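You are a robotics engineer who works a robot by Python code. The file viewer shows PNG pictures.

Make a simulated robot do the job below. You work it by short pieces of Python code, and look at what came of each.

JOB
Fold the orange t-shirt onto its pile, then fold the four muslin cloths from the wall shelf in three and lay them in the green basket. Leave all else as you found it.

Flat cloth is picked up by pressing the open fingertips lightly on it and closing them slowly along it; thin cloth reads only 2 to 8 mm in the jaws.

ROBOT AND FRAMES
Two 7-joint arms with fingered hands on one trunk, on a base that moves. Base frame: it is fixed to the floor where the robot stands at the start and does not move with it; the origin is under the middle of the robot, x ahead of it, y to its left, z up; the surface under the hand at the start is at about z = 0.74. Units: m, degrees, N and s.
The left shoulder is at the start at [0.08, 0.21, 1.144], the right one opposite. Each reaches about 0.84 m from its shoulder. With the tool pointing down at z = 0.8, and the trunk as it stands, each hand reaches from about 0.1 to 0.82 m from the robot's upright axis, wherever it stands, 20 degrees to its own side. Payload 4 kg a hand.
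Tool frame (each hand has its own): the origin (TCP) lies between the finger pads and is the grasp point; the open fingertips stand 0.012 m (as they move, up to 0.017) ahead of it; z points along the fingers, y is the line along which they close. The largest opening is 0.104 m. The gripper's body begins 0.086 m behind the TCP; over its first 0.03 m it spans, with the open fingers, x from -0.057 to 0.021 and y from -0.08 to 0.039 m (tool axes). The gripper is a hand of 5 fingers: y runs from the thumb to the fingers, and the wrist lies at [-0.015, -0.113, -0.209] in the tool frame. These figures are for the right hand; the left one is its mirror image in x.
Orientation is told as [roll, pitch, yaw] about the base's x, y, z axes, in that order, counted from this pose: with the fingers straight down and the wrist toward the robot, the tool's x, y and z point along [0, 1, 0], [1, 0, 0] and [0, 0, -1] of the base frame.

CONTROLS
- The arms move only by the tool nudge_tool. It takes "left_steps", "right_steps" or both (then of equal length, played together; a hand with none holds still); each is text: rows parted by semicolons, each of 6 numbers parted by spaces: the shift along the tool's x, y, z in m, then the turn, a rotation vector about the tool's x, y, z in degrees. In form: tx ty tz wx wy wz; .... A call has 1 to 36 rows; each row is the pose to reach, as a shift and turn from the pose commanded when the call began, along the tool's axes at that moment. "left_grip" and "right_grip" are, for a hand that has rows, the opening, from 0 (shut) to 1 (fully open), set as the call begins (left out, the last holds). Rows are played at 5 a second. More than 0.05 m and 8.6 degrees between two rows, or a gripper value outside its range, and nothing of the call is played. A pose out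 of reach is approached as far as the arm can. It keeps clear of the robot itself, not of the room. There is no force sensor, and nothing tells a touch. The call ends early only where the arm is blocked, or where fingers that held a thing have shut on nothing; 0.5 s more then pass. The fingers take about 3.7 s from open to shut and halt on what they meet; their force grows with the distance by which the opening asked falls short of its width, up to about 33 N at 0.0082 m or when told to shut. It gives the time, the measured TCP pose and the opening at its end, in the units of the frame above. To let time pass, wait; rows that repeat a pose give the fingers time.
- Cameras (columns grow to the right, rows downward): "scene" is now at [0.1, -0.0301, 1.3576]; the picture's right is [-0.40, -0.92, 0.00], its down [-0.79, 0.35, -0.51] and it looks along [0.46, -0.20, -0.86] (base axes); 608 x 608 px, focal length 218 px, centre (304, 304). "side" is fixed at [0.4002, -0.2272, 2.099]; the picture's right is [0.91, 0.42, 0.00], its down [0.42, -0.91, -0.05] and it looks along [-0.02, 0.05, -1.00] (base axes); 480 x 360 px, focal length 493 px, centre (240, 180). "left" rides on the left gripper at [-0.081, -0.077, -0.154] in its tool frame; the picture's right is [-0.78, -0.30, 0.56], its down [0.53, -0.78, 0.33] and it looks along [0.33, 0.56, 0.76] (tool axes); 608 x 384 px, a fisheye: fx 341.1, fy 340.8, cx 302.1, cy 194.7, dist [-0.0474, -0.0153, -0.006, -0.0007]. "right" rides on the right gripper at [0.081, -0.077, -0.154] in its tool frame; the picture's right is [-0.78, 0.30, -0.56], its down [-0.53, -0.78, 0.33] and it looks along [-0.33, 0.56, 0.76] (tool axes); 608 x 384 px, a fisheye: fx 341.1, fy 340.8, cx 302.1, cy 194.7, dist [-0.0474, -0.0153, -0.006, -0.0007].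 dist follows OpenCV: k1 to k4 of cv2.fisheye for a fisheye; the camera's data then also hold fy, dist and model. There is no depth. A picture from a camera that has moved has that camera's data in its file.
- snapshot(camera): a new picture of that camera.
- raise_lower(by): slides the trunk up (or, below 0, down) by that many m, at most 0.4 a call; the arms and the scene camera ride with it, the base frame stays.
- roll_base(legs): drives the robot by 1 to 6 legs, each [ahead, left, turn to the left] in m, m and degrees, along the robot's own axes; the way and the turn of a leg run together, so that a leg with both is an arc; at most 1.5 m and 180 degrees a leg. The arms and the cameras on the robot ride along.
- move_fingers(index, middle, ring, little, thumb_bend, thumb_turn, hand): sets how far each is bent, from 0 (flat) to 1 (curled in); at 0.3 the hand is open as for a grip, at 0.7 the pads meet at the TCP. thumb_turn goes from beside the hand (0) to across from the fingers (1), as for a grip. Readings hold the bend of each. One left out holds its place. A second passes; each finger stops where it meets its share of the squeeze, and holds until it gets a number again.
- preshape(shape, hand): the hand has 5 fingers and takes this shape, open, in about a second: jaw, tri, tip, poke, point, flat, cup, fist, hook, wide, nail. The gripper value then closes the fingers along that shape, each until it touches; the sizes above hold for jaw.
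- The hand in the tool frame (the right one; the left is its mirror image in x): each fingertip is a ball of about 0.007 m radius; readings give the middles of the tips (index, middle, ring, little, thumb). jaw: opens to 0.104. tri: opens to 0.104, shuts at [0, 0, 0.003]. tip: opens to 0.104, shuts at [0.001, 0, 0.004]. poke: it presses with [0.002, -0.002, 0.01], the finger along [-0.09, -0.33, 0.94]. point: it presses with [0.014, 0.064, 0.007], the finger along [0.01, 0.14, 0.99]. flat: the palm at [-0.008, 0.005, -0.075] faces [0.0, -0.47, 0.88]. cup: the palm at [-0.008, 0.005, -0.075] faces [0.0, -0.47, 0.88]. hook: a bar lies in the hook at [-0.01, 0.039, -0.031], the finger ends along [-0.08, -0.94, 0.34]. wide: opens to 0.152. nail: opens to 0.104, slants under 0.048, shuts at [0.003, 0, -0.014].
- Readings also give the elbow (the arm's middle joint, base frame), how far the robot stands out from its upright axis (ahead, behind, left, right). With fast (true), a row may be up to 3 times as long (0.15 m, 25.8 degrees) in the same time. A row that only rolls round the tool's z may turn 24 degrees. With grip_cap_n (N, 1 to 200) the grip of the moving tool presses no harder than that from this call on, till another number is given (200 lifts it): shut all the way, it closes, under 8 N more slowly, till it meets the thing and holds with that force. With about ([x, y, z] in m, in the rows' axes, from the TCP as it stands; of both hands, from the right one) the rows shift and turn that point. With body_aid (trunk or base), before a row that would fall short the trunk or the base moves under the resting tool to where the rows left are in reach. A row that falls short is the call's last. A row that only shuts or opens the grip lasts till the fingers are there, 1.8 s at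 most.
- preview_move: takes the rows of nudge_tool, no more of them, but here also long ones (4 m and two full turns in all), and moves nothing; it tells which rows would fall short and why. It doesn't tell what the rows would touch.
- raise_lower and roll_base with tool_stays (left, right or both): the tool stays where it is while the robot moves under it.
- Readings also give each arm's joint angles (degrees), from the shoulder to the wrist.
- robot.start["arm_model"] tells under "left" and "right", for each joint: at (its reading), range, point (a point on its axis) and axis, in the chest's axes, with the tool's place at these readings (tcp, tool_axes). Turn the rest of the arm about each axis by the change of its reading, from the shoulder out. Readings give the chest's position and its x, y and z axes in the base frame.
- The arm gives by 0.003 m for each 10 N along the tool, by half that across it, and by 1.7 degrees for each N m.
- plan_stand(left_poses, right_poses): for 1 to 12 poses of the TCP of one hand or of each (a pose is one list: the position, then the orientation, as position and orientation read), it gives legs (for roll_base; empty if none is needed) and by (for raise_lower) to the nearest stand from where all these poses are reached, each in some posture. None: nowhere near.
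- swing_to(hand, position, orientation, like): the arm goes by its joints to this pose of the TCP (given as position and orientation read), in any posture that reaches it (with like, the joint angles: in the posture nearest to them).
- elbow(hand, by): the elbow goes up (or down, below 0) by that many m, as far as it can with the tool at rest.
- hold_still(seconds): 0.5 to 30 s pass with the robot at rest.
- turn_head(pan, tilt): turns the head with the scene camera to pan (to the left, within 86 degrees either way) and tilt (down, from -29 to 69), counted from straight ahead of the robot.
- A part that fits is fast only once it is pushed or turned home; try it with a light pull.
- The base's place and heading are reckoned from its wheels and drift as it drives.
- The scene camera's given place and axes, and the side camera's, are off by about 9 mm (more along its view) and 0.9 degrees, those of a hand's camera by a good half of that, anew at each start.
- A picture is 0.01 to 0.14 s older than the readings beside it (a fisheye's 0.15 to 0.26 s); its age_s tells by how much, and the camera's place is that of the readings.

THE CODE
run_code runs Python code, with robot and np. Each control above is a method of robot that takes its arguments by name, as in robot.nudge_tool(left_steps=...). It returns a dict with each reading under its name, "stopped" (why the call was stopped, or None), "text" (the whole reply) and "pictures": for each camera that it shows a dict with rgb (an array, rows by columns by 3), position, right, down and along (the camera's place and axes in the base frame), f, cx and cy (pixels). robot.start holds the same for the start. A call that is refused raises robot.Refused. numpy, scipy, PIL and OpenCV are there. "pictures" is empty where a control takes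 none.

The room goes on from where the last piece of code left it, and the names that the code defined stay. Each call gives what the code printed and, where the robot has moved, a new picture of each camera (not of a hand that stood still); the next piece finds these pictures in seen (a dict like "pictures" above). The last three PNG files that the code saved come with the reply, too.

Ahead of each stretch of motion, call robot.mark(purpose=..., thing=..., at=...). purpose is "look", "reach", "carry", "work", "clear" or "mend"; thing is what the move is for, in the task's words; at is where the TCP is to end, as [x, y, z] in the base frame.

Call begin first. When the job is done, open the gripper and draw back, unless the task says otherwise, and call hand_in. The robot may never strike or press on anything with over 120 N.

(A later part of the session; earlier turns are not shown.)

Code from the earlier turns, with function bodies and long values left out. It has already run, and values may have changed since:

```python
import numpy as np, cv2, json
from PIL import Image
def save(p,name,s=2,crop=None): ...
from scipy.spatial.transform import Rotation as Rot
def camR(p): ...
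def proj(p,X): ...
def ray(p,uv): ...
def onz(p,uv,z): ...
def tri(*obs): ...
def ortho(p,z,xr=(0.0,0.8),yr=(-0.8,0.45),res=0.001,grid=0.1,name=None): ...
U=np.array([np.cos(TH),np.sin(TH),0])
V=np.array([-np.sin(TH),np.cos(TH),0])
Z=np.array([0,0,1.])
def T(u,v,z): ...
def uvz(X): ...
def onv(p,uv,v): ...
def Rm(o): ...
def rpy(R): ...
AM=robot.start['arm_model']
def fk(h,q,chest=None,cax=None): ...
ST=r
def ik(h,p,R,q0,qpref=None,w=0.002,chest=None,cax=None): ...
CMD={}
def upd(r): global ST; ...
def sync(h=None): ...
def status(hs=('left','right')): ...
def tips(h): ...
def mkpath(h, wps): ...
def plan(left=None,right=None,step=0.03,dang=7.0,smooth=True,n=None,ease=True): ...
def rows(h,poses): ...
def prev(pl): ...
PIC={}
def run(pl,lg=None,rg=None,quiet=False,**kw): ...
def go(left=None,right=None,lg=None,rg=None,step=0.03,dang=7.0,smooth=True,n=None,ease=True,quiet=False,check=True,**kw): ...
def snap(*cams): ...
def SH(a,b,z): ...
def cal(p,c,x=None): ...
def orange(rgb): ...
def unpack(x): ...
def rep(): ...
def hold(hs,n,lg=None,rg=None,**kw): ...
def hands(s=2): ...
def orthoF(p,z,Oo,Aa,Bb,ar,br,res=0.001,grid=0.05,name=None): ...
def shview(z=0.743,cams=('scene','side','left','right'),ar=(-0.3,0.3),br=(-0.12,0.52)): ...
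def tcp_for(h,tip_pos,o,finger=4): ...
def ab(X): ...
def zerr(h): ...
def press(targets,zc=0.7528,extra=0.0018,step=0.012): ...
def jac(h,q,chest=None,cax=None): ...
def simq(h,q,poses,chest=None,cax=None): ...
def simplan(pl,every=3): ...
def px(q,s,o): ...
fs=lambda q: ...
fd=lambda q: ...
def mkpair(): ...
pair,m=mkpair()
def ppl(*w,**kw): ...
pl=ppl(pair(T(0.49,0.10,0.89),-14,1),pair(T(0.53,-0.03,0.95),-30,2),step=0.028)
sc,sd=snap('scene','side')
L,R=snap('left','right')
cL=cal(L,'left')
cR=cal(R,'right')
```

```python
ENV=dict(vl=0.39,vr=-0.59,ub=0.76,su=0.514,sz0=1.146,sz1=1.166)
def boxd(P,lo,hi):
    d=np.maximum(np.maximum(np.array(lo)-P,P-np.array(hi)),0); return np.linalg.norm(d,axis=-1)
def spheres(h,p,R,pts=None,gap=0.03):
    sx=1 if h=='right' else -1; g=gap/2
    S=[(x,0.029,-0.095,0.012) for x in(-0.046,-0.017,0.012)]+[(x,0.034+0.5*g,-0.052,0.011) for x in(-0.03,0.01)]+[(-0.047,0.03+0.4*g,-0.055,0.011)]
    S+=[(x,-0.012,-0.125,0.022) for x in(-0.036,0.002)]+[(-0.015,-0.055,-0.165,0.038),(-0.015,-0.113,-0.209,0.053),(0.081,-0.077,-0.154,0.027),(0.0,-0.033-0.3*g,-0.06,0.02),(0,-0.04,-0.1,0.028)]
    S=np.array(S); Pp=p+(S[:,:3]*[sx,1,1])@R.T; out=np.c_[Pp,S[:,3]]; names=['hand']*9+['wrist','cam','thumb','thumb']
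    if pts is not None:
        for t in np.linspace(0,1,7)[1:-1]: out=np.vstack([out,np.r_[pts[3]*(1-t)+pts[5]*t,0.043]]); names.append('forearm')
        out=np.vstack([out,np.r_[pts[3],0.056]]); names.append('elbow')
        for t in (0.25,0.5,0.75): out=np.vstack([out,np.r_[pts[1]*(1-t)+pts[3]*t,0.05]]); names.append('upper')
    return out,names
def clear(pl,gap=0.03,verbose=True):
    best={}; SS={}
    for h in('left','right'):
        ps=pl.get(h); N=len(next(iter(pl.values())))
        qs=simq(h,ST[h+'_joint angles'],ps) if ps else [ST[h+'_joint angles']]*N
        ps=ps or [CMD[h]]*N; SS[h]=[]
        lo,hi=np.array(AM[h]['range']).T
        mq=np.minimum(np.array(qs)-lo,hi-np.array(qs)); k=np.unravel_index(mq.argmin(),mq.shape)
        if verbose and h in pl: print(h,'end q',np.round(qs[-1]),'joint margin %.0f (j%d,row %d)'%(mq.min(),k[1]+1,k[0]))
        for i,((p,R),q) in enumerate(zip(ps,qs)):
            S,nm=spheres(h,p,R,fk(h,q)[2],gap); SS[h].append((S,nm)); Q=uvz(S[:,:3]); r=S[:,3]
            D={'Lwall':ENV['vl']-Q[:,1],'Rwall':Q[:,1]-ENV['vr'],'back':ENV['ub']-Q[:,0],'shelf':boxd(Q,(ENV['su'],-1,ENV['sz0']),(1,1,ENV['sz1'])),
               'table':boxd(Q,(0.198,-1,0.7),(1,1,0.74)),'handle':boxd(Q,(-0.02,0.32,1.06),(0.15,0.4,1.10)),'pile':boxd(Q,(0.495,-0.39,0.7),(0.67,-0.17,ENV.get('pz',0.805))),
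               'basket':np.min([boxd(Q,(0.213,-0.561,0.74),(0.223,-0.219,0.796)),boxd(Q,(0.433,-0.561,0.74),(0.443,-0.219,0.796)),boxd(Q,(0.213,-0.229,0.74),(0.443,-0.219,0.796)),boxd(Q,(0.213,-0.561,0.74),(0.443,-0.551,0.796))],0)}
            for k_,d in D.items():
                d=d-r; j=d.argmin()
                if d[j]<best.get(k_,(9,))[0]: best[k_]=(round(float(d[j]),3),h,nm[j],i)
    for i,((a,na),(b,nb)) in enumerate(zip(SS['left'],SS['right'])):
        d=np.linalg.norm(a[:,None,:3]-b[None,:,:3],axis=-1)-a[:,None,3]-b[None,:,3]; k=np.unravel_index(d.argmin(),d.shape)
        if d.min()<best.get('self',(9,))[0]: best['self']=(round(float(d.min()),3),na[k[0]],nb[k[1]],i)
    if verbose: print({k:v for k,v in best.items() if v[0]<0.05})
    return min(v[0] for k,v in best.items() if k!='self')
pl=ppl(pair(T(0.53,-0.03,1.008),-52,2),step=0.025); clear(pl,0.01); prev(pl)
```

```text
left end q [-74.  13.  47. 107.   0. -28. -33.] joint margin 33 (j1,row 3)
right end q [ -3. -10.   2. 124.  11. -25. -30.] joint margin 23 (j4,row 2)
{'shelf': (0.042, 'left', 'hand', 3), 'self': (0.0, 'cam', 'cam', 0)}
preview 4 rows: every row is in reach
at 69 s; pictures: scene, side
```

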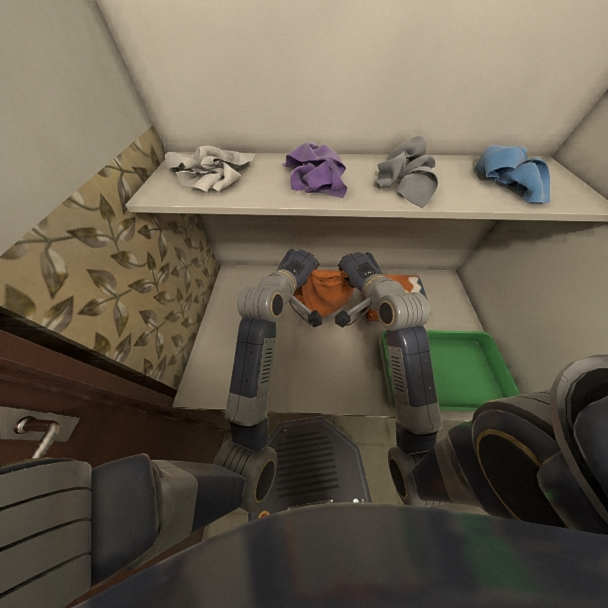

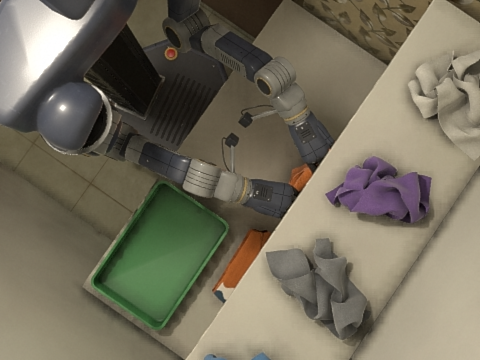

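```python
run(pl)
r=upd(robot.roll_base(legs=[[-0.009,-0.10,-9.7]])); sync(); status(); print(r['robot x, y, heading'], uvz(np.r_[r['robot x, y, heading'][:2],0]))
def tview(z=0.742,cams=('scene','side'),ur=(0.15,0.8),vr=(-0.62,0.42),res=0.0012,name='b.png',fresh=True):
    ims=[orthoF(cal(snap(c)[0] if fresh else PIC[c],c),z,O0,U,V,ur,vr,res=res) for c in cams]
    if len(ims)==4: im=np.vstack([np.hstack(ims[:2]),np.hstack(ims[2:])])
    else: im=np.hstack(ims) if ims[0].shape[1]<ims[0].shape[0]*1.3 else np.vstack(ims)
    Image.fromarray(im).save(name)
O0=np.zeros(3)
tview(0.74,res=0.0009)
```

```text
t 70.0 stopped None chest z 1.2032
left pos [ 0.527 -0.064  1.008] err mm [-1.6 -2.3 -0.1] rpy [34.5, -45.1, -55.9] gap 0.0076 elbow uvz [0.054 0.166 0.908] q [-73.5, 12.9, 45.4, 107.0, -0.5, -28.2, -32.3]
right pos [ 0.506 -0.176  1.008] err mm [ 0.7  0.5 -0.1] rpy [-30.5, -47.5, 30.6] gap 0.0023 elbow uvz [ 0.042 -0.21   0.912] q [-3.4, -10.4, 1.7, 124.3, 11.6, -25.6, -30.4]
t 71.9 stopped None chest z 1.2032
left pos [ 0.492 -0.254  1.008] err mm [0. 0. 0.] rpy [34.6, -45.2, -65.9] gap 0.0077 elbow uvz [0.082 0.053 0.908] q [-73.5, 12.9, 45.4, 107.0, -0.5, -28.0, -32.3]
right pos [ 0.452 -0.362  1.009] err mm [0. 0. 0.] rpy [-30.7, -47.7, 20.8] gap 0.0023 elbow uvz [ 0.006 -0.315  0.912] q [-3.5, -10.3, 1.9, 124.4, 11.9, -25.5, -30.6]
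[-0.0223, -0.1005, -10.2] [-0.005 -0.103  0.   ]
at 72 s; pictures: scene, right, left, side, b.png
```

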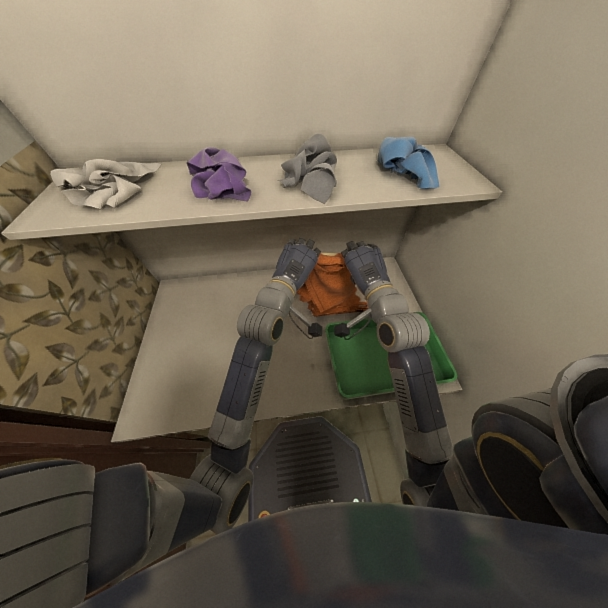

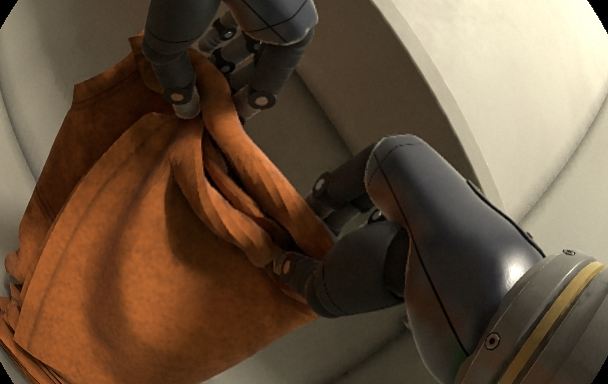

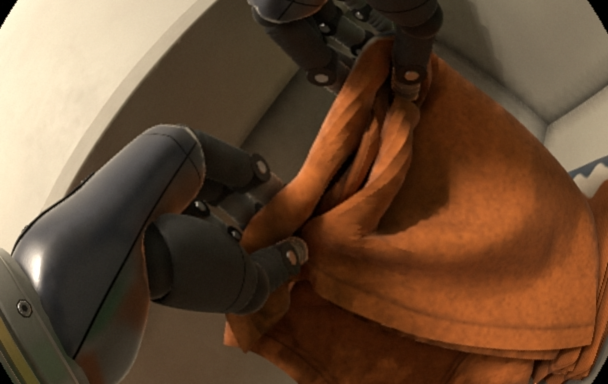

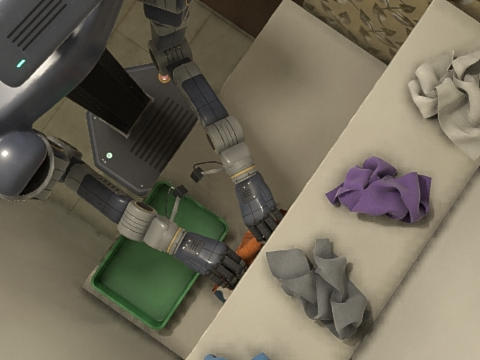

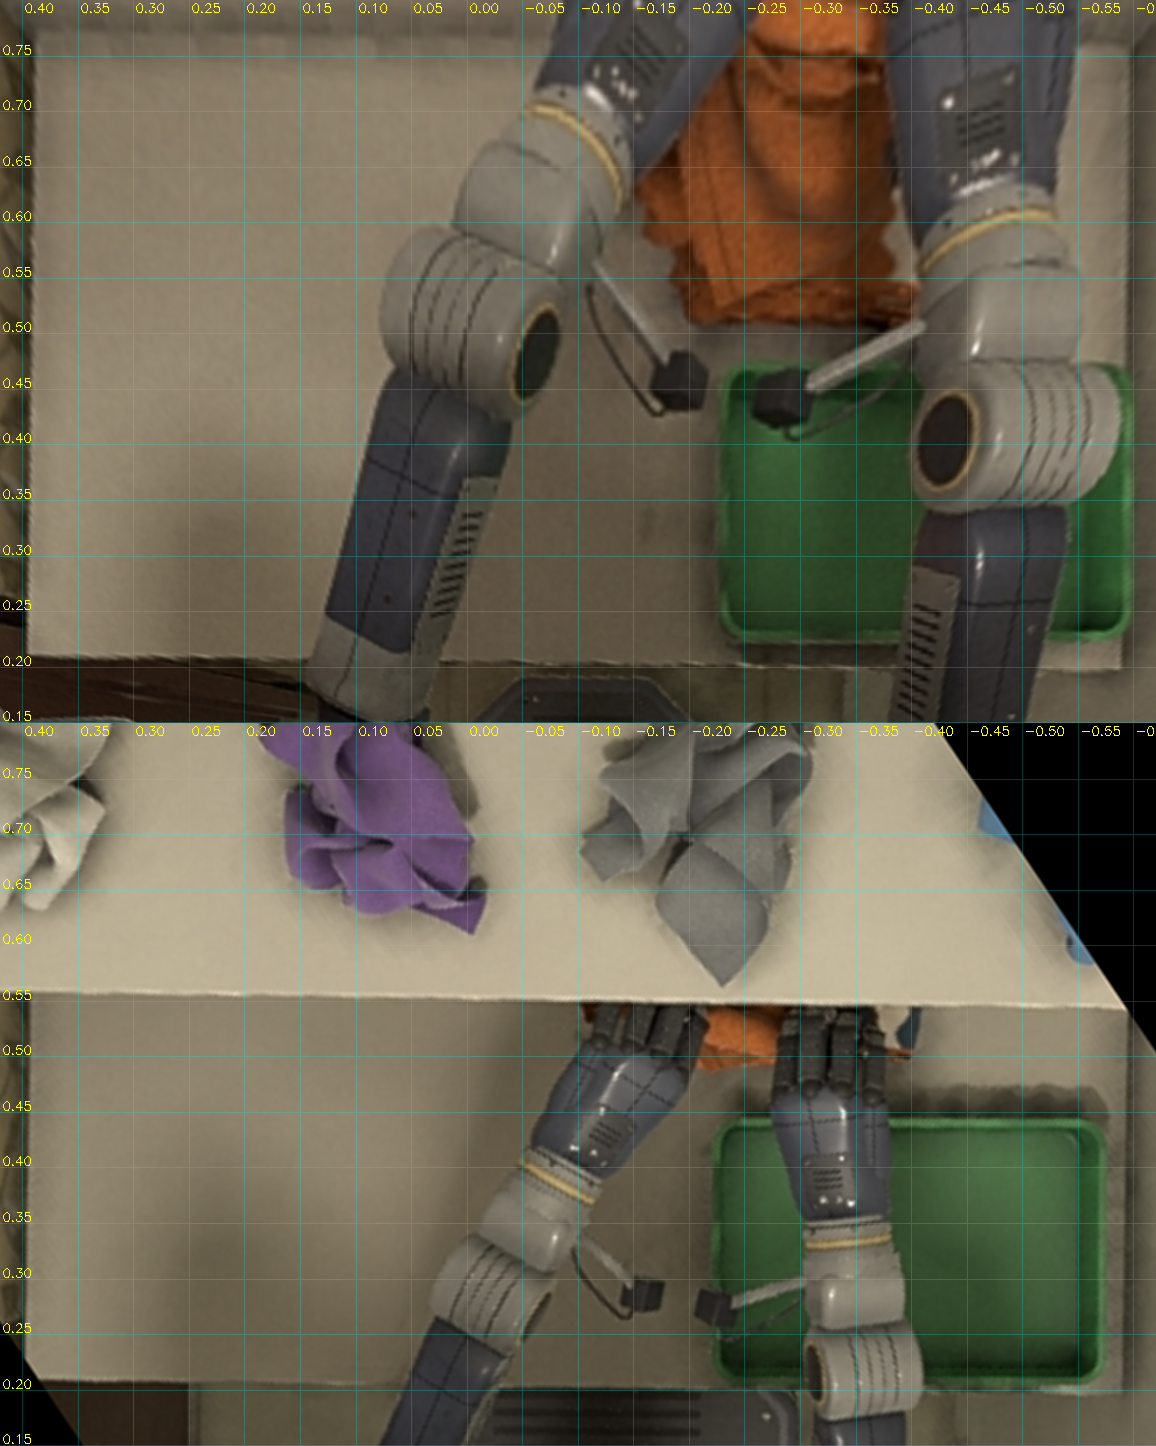

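```python
L,R=snap('left','right'); cL=cal(L,'left'); cR=cal(R,'right')
X,e=tri((cL,(592,343)),(cR,(14,338))); print('hem low',uvz(X),e,'mid',uvz((CMD['left'][0]+CMD['right'][0])/2))
pl=ppl(pair(T(0.60,-0.272,1.014),-52,-2),pair(T(0.685,-0.283,1.010),-52,2.8),step=0.022); 
if clear(pl,0.01)>0.012 and prev(pl): run(pl)
L,R=snap('left','right'); save(L,'a.png',2.5); save(R,'b.png',2.5); save(snap('scene')[0],'c.png',6,(270,200,460,350))
```

```text
hem low [ 0.476 -0.211  0.815] [0.002553664110406638, 0.0025536641104064763] mid [ 0.517 -0.224  1.009]
left end q [-58.  47.  47.  65. -21. -12. -35.] joint margin 34 (j1,row 0)
right end q [  3.  28.  15.  83.  56. -42. -78.] joint margin 25 (j4,row 0)
{'shelf': (0.025, 'left', 'hand', 5), 'self': (-0.0, 'cam', 'cam', 0)}
preview 11 rows: every row is in reach
t 75.7 stopped None chest z 1.2032
left pos [ 0.638 -0.338  1.01 ] err mm [-0.4 -1.9  0.3] rpy [33.9, -45.7, -54.9] gap 0.0077 elbow uvz [ 0.178 -0.076  0.986] q [-57.9, 46.4, 45.6, 66.0, -22.0, -12.4, -32.5]
right pos [ 0.617 -0.451  1.01 ] err mm [-0.3  0.8 -0.1] rpy [-31.2, -47.2, 31.7] gap 0.0023 elbow uvz [ 0.2   -0.318  0.928] q [4.7, 27.5, 13.3, 84.4, 55.7, -41.8, -76.3]
at 77 s; pictures: scene, right, left, side, a.png, b.png, c.png
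```

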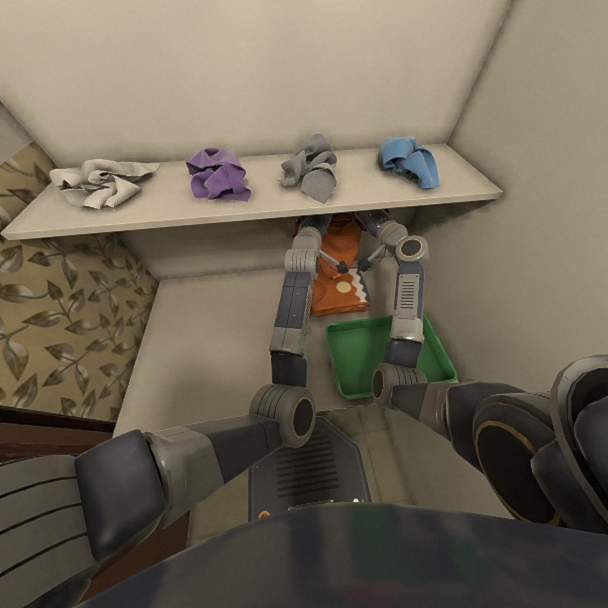

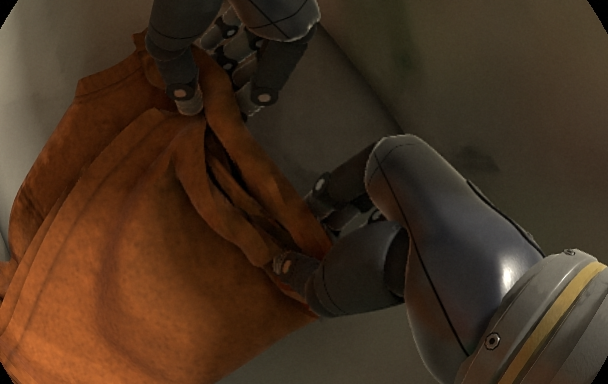

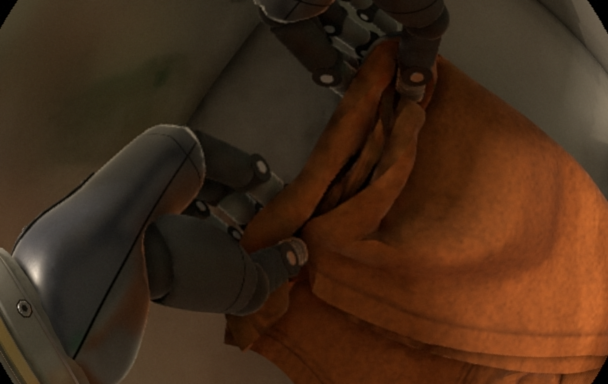

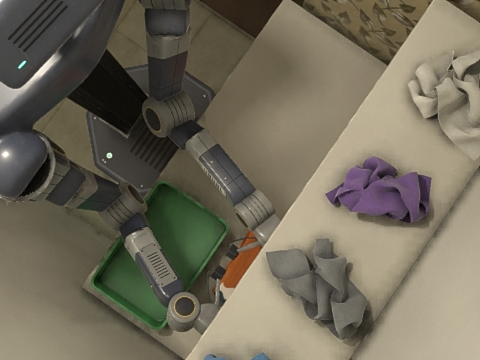

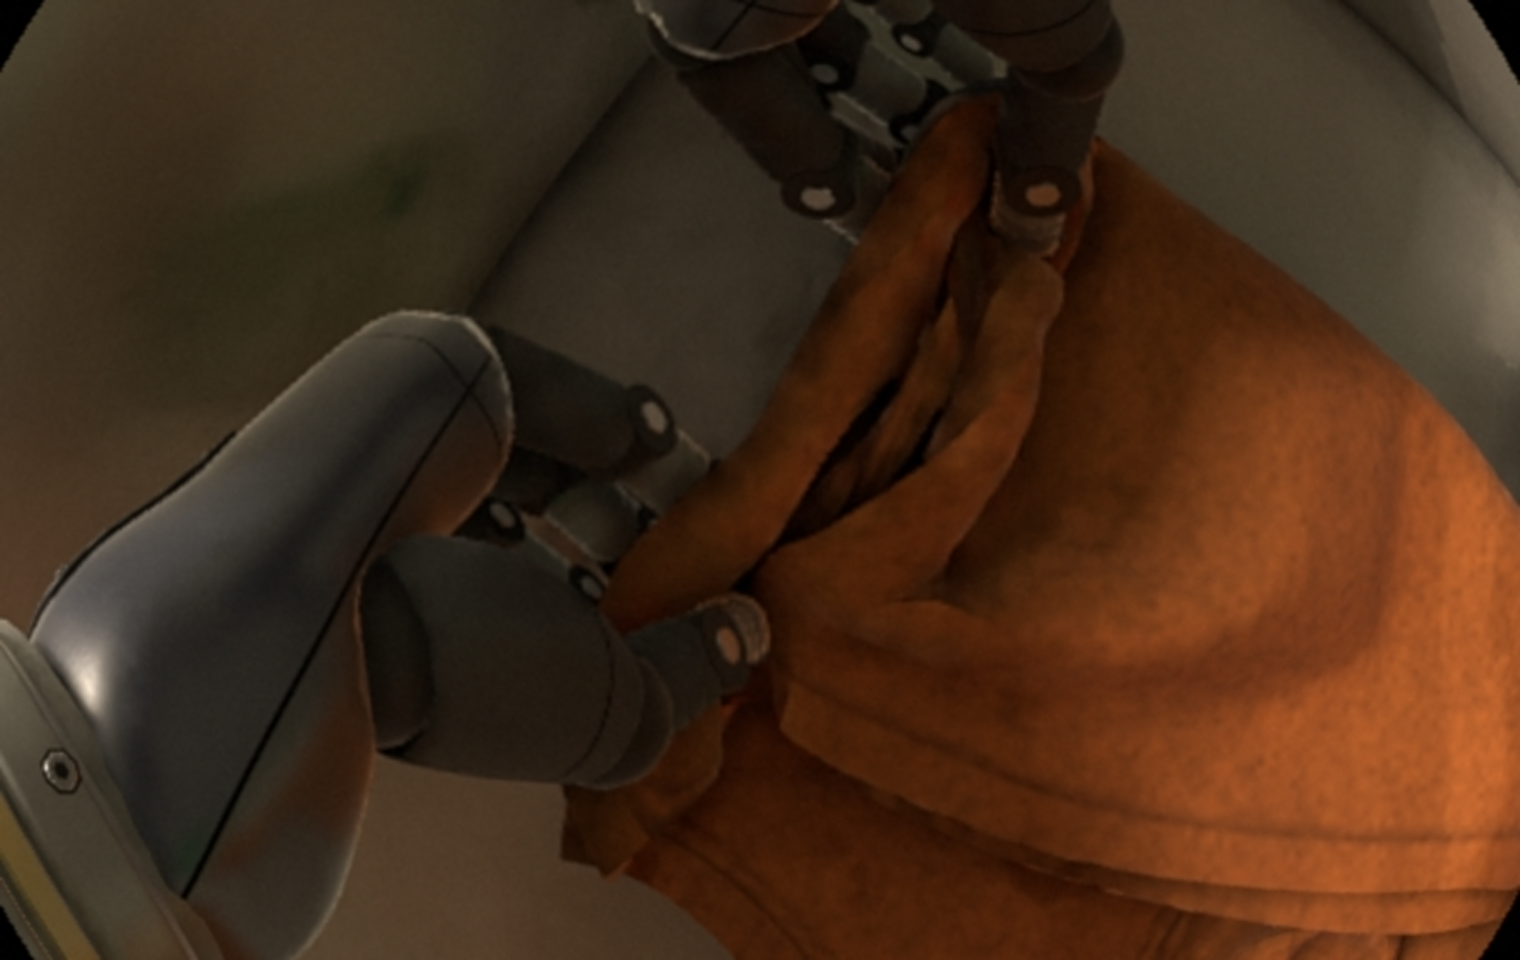

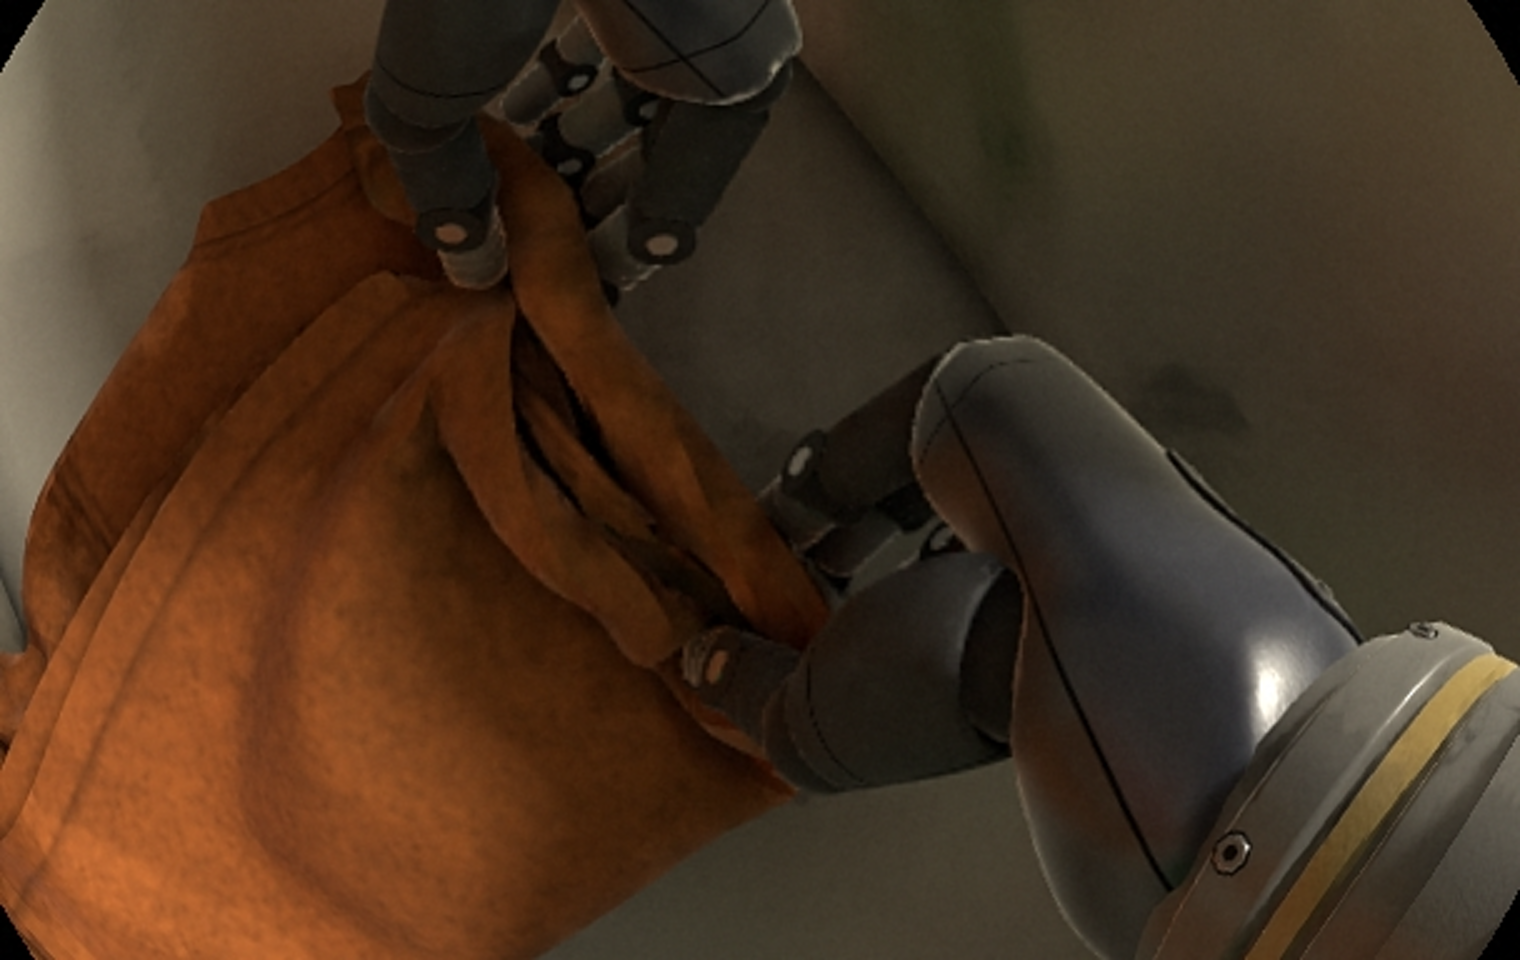

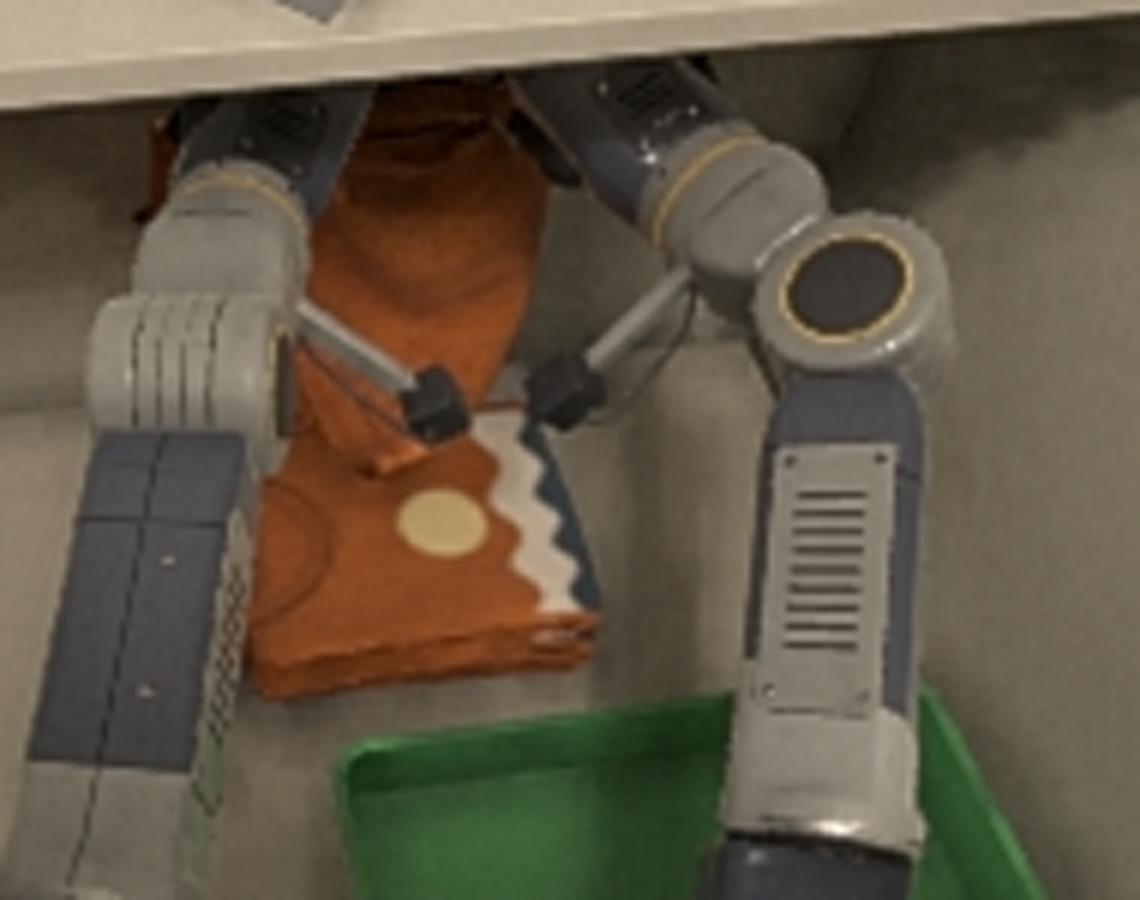

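```python
robot.mark(purpose="mend",thing="orange t-shirt, back onto the table to refold the far side",at=list(T(0.335,0.17,0.77)))
pl=ppl(pair(T(0.64,-0.15,1.012),-52,2.8),pair(T(0.60,0.04,1.008),-50,2.8),pair(T(0.575,0.15,0.99),-44,2.8),step=0.03)
if clear(pl,0.01)>0.012 and prev(pl): run(pl)
L,R=snap('left','right'); save(L,'a.png',2); save(R,'b.png',2); save(snap('scene')[0],'c.png',5,(130,210,360,400))
```

```text
left end q [  2.  21.  37.  99.  54. -70. -78.] joint margin 43 (j4,row 12)
right end q [-67.  38.  27.  73. -60. -34.  23.] joint margin 40 (j1,row 17)
{'shelf': (0.028, 'left', 'hand', 4), 'self': (0.0, 'cam', 'cam', 0)}
preview 18 rows: every row is in reach
t 80.8 stopped None chest z 1.2035
left pos [0.603 0.109 0.989] err mm [ 0.2 -0.  -1.2] rpy [26.4, -40.1, -49.7] gap 0.0077 elbow uvz [0.175 0.097 0.918] q [1.1, 21.1, 38.8, 99.6, 54.5, -70.3, -78.8]
right pos [ 0.582 -0.004  0.99 ] err mm [0.3 2.8 0.1] rpy [-24.2, -41.2, 26.6] gap 0.0023 elbow uvz [ 0.135 -0.149  0.957] q [-68.2, 38.1, 28.3, 73.6, -60.1, -34.2, 22.3]
at 81 s; pictures: scene, right, left, side, a.png, b.png, c.png
```

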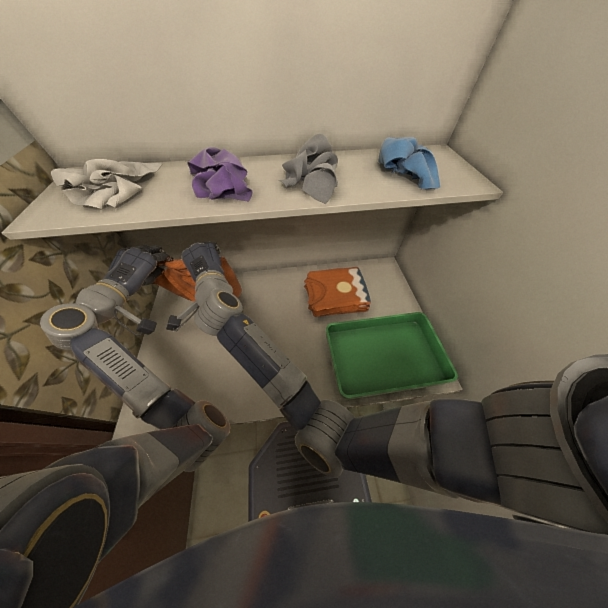

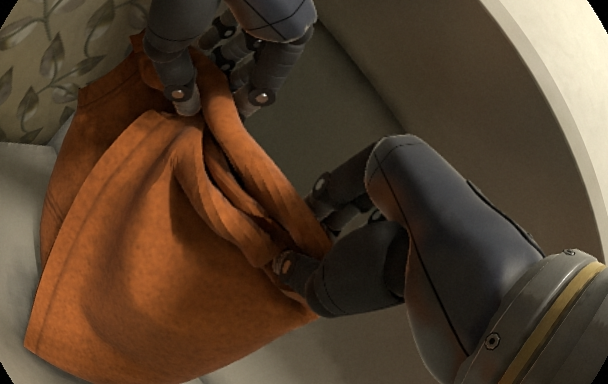

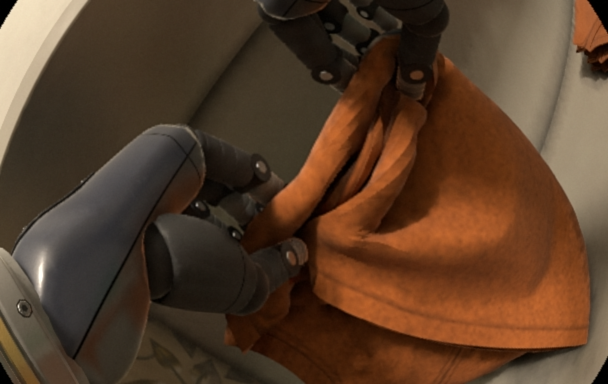

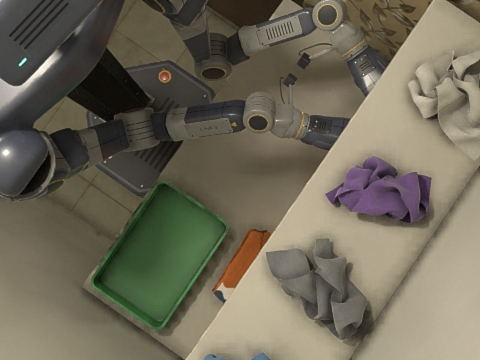

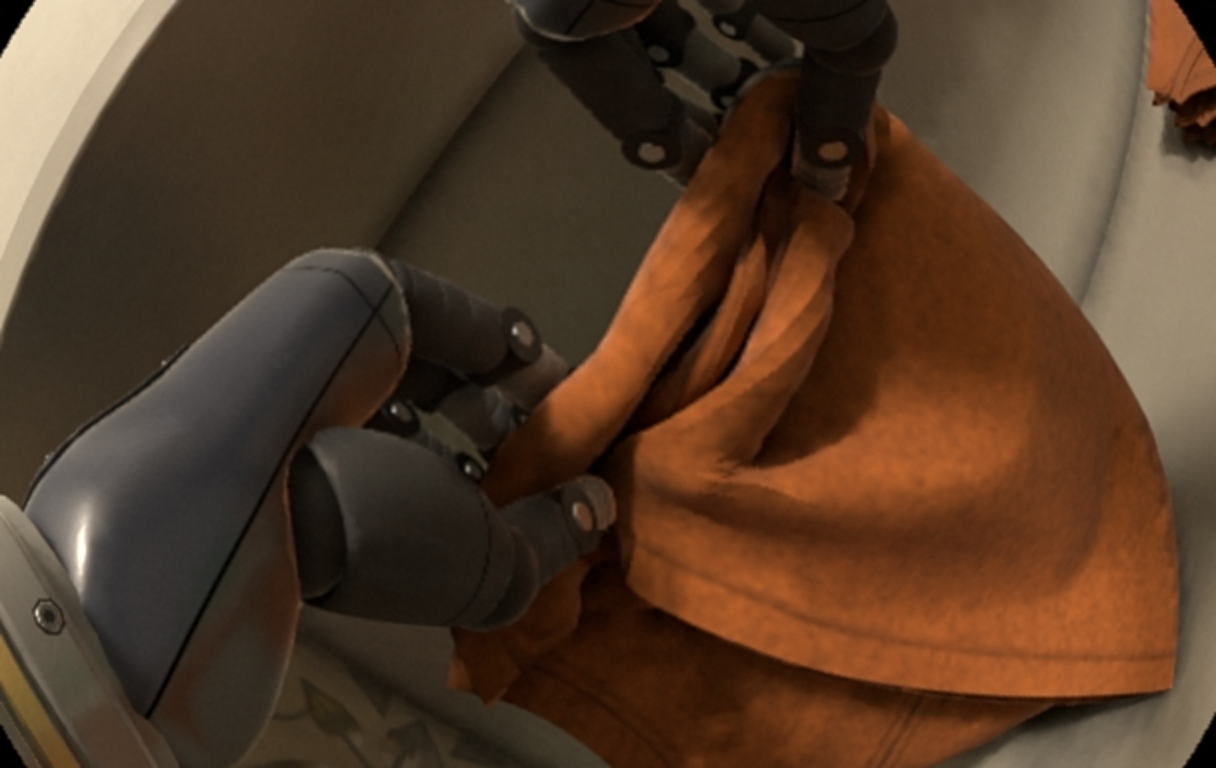

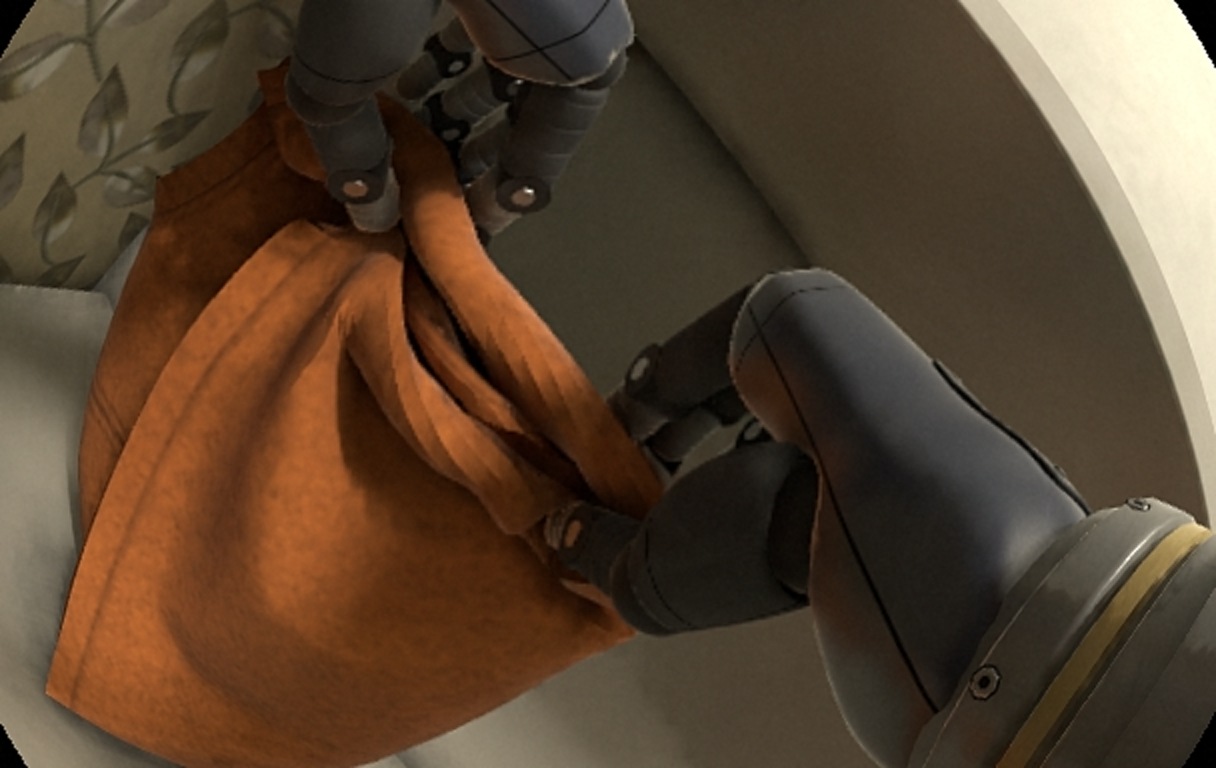

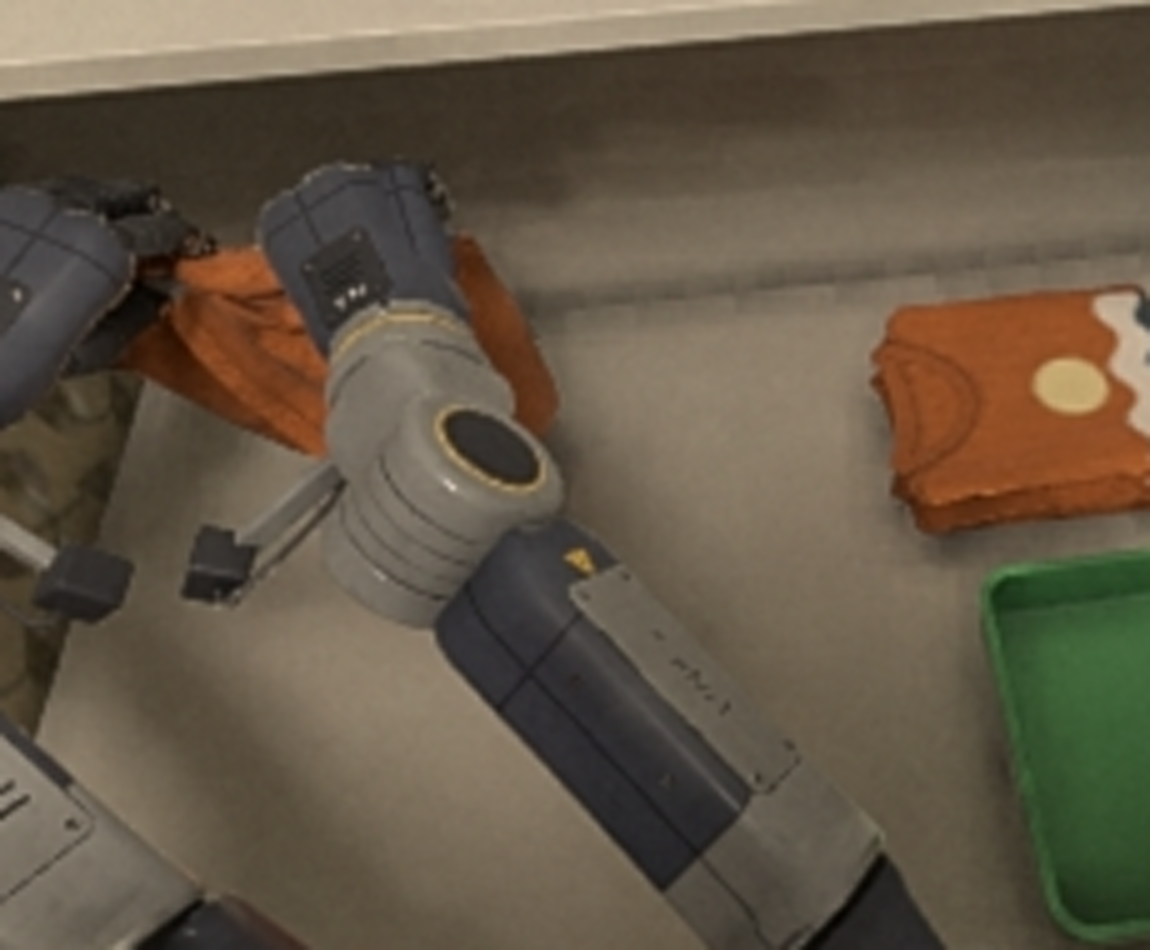

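```python
pl=ppl(pair(T(0.555,0.16,0.935),-34,2.8),pair(T(0.45,0.165,0.84),-16,2.8),pair(T(0.37,0.168,0.785),-4,2.8),pair(T(0.335,0.168,0.768),0,2.8),step=0.022)
if clear(pl,0.01)>0.012 and prev(pl): run(pl)
tview(0.746,cams=('scene','side','left','right'),ur=(0.2,0.7),vr=(-0.2,0.4),res=0.0008)
```

```text
left end q [  6.  -7.  41. 104.  43. -87. -74.] joint margin 28 (j6,row 17)
right end q [-92.  23.  35.  76. -35. -62.  35.] joint margin 15 (j1,row 17)
{'Lwall': (0.036, 'left', 'wrist', 14), 'self': (0.0, 'cam', 'cam', 0)}
preview 18 rows: every row is in reach
t 85.5 stopped None chest z 1.2028
left pos [0.37  0.168 0.767] err mm [ 0.4  0.6 -0.7] rpy [-0.1, -3.1, -39.2] gap 0.0077 elbow uvz [0.032 0.088 0.907] q [8.1, -7.1, 39.8, 103.9, 43.3, -87.8, -74.1]
right pos [0.348 0.054 0.769] err mm [-0.   3.2  1.1] rpy [0.2, -3.3, 17.1] gap 0.0027 elbow uvz [ 0.068 -0.209  0.921] q [-90.8, 23.4, 33.2, 76.3, -34.8, -61.9, 35.9]
at 86 s; pictures: scene, right, left, side, b.png
```

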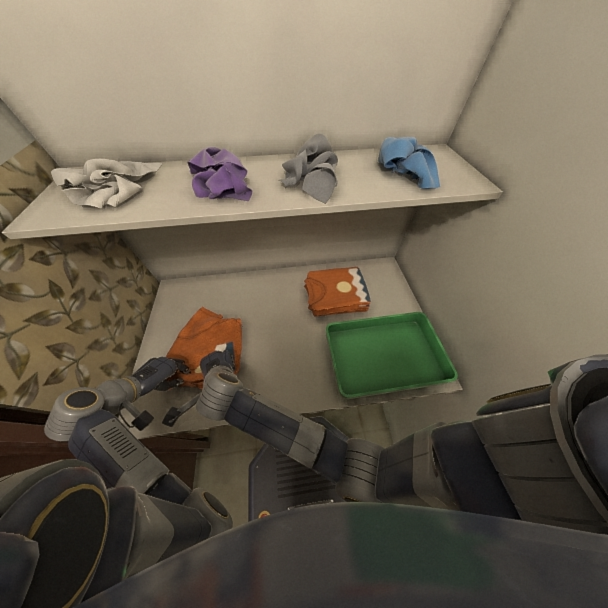

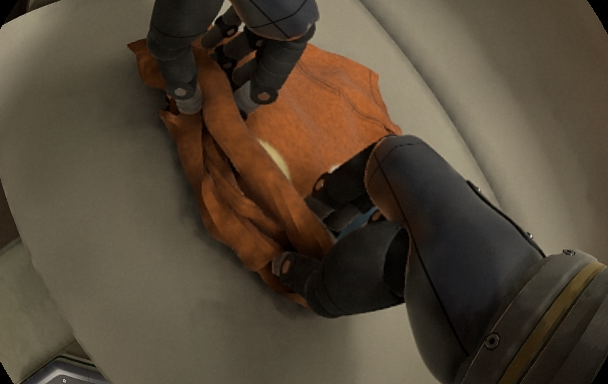

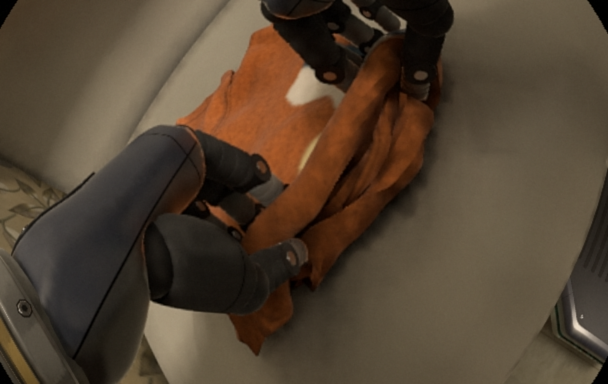

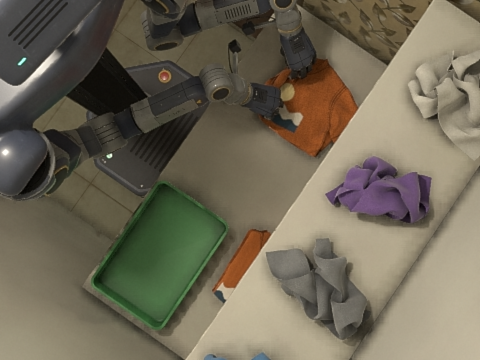

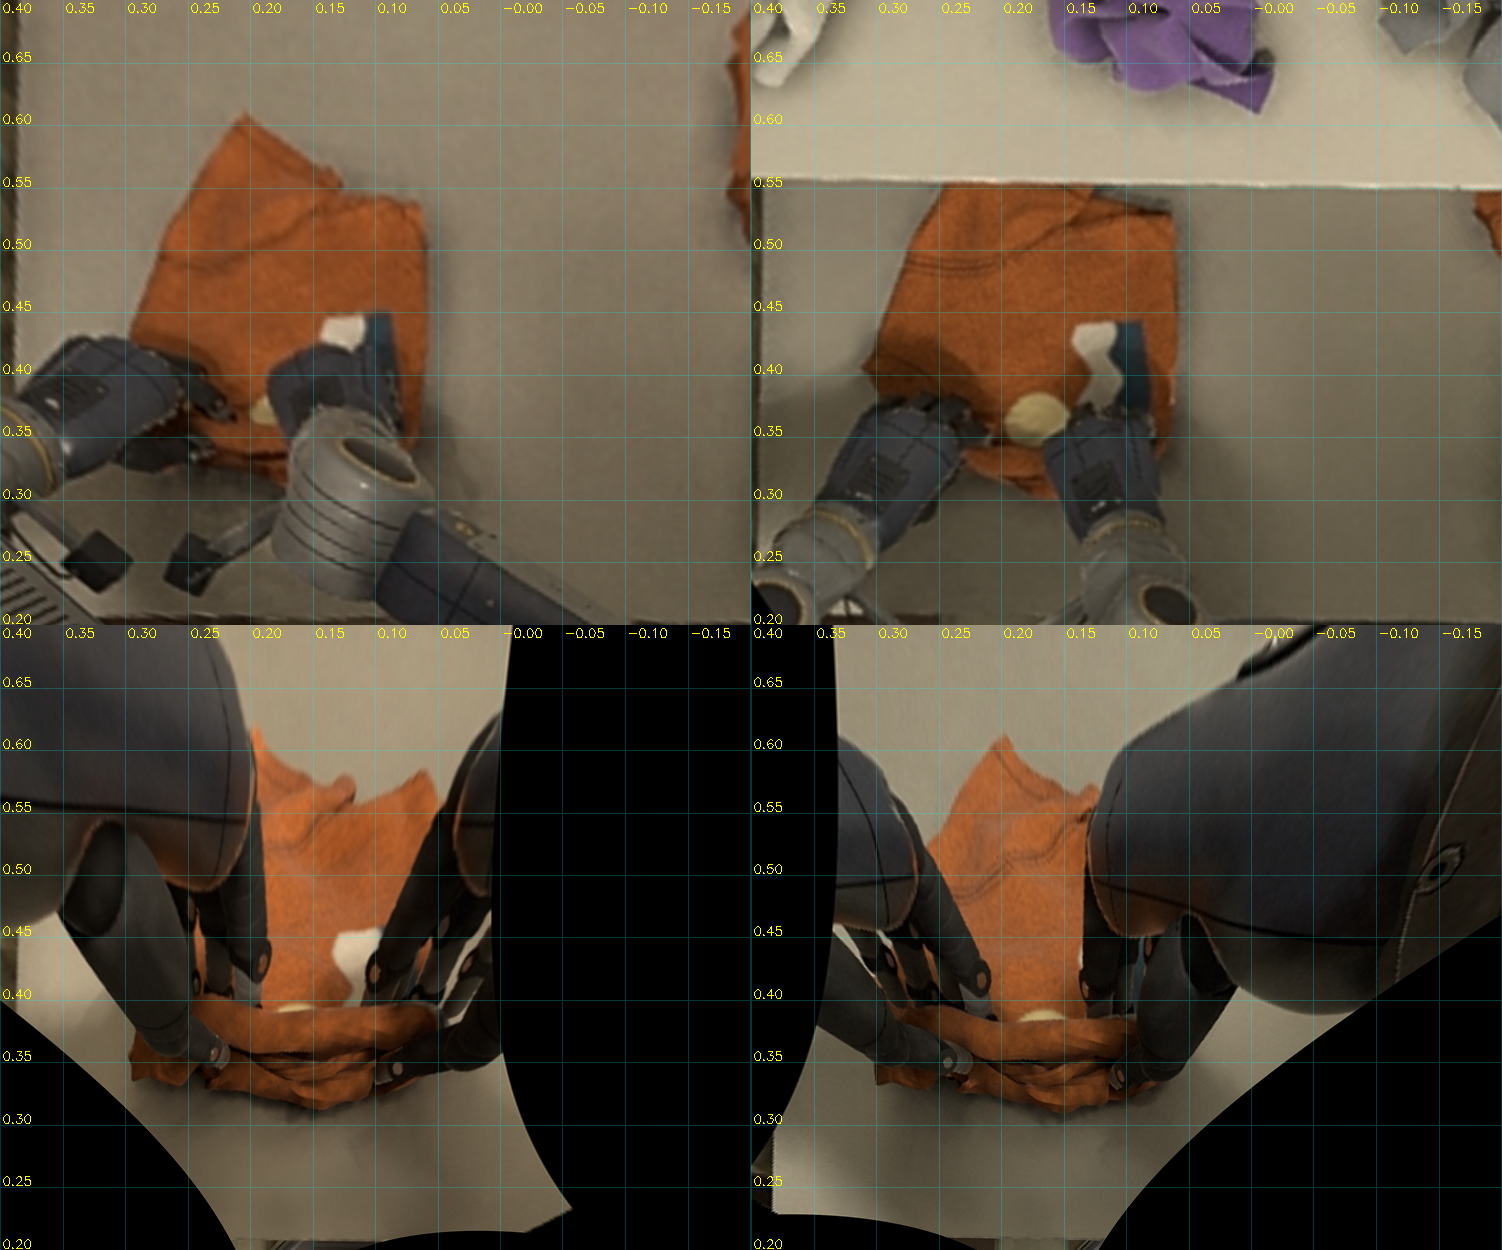

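```python
robot.mark(purpose="mend",thing="orange t-shirt, let go of the near edge",at=list(T(0.32,0.22,0.82)))
run(ppl(pair(T(0.33,0.168,0.759),0,2.8),n=2),quiet=True)
run(ppl(pair(T(0.305,0.168,0.7585),0,2.8),n=7,ease=False),0.56,0.56,quiet=True); rep()
pl=plan(left=[(CMD['left'][0]+Z*0.045,None),(T(0.345,0.265,0.82),(0,0,-10))],right=[(CMD['right'][0]+Z*0.045,None),(T(0.33,-0.04,0.84),(0,0,15))],step=0.03)
if clear(pl,0.06)>0.0 and prev(pl): run(pl,lg=0.3,rg=0.36)
tview(0.746,cams=('scene','side','left','right'),ur=(0.2,0.7),vr=(-0.2,0.4),res=0.0008)
```

```text
left cmd z 0.7585 z 0.7577 rpy [-0.1, -3.0, -39.1] tipz tool [  3.9   3.4  -0.5 -12.2   2.1] tip y [ 37.3  36.9  36.3  37.6 -37.8] bottom [0.7488, 0.7492, 0.7531, 0.7648, 0.7466] gap 0.0592
   right cmd z 0.7585 z 0.7583 rpy [0.0, -3.1, 16.9] tipz tool [  3.9   4.    0.  -11.7   2.8] tip y [ 37.   36.3  35.9  38.1 -37.6] bottom [0.7494, 0.7493, 0.7532, 0.765, 0.7465] gap 0.0596
left end q [  6.  -7.  40. 115.  29. -83. -41.] joint margin 21 (j6,row 1)
right end q [-85.   4.  32. 112. -18. -82.  24.] joint margin 17 (j1,row 0)
{'Lwall': (0.036, 'left', 'wrist', 0), 'handle': (0.022, 'left', 'wrist', 3), 'self': (-0.004, 'cam', 'cam', 2)}
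preview 8 rows: every row is in reach
t 91.4 stopped None chest z 1.2029
left pos [0.385 0.203 0.819] err mm [-0.   0.3 -0.7] rpy [-0.3, -0.1, -10.0] gap 0.0313 elbow uvz [0.033 0.089 0.907] q [7.0, -6.7, 39.7, 115.3, 30.2, -82.8, -41.8]
right pos [ 0.319 -0.095  0.84 ] err mm [0.1 0.3 0.4] rpy [0.1, -0.1, 15.0] gap 0.0373 elbow uvz [ 0.07  -0.308  0.903] q [-82.5, 3.9, 29.3, 112.2, -18.3, -81.9, 24.8]
at 91 s; pictures: scene, right, left, side, b.png
```

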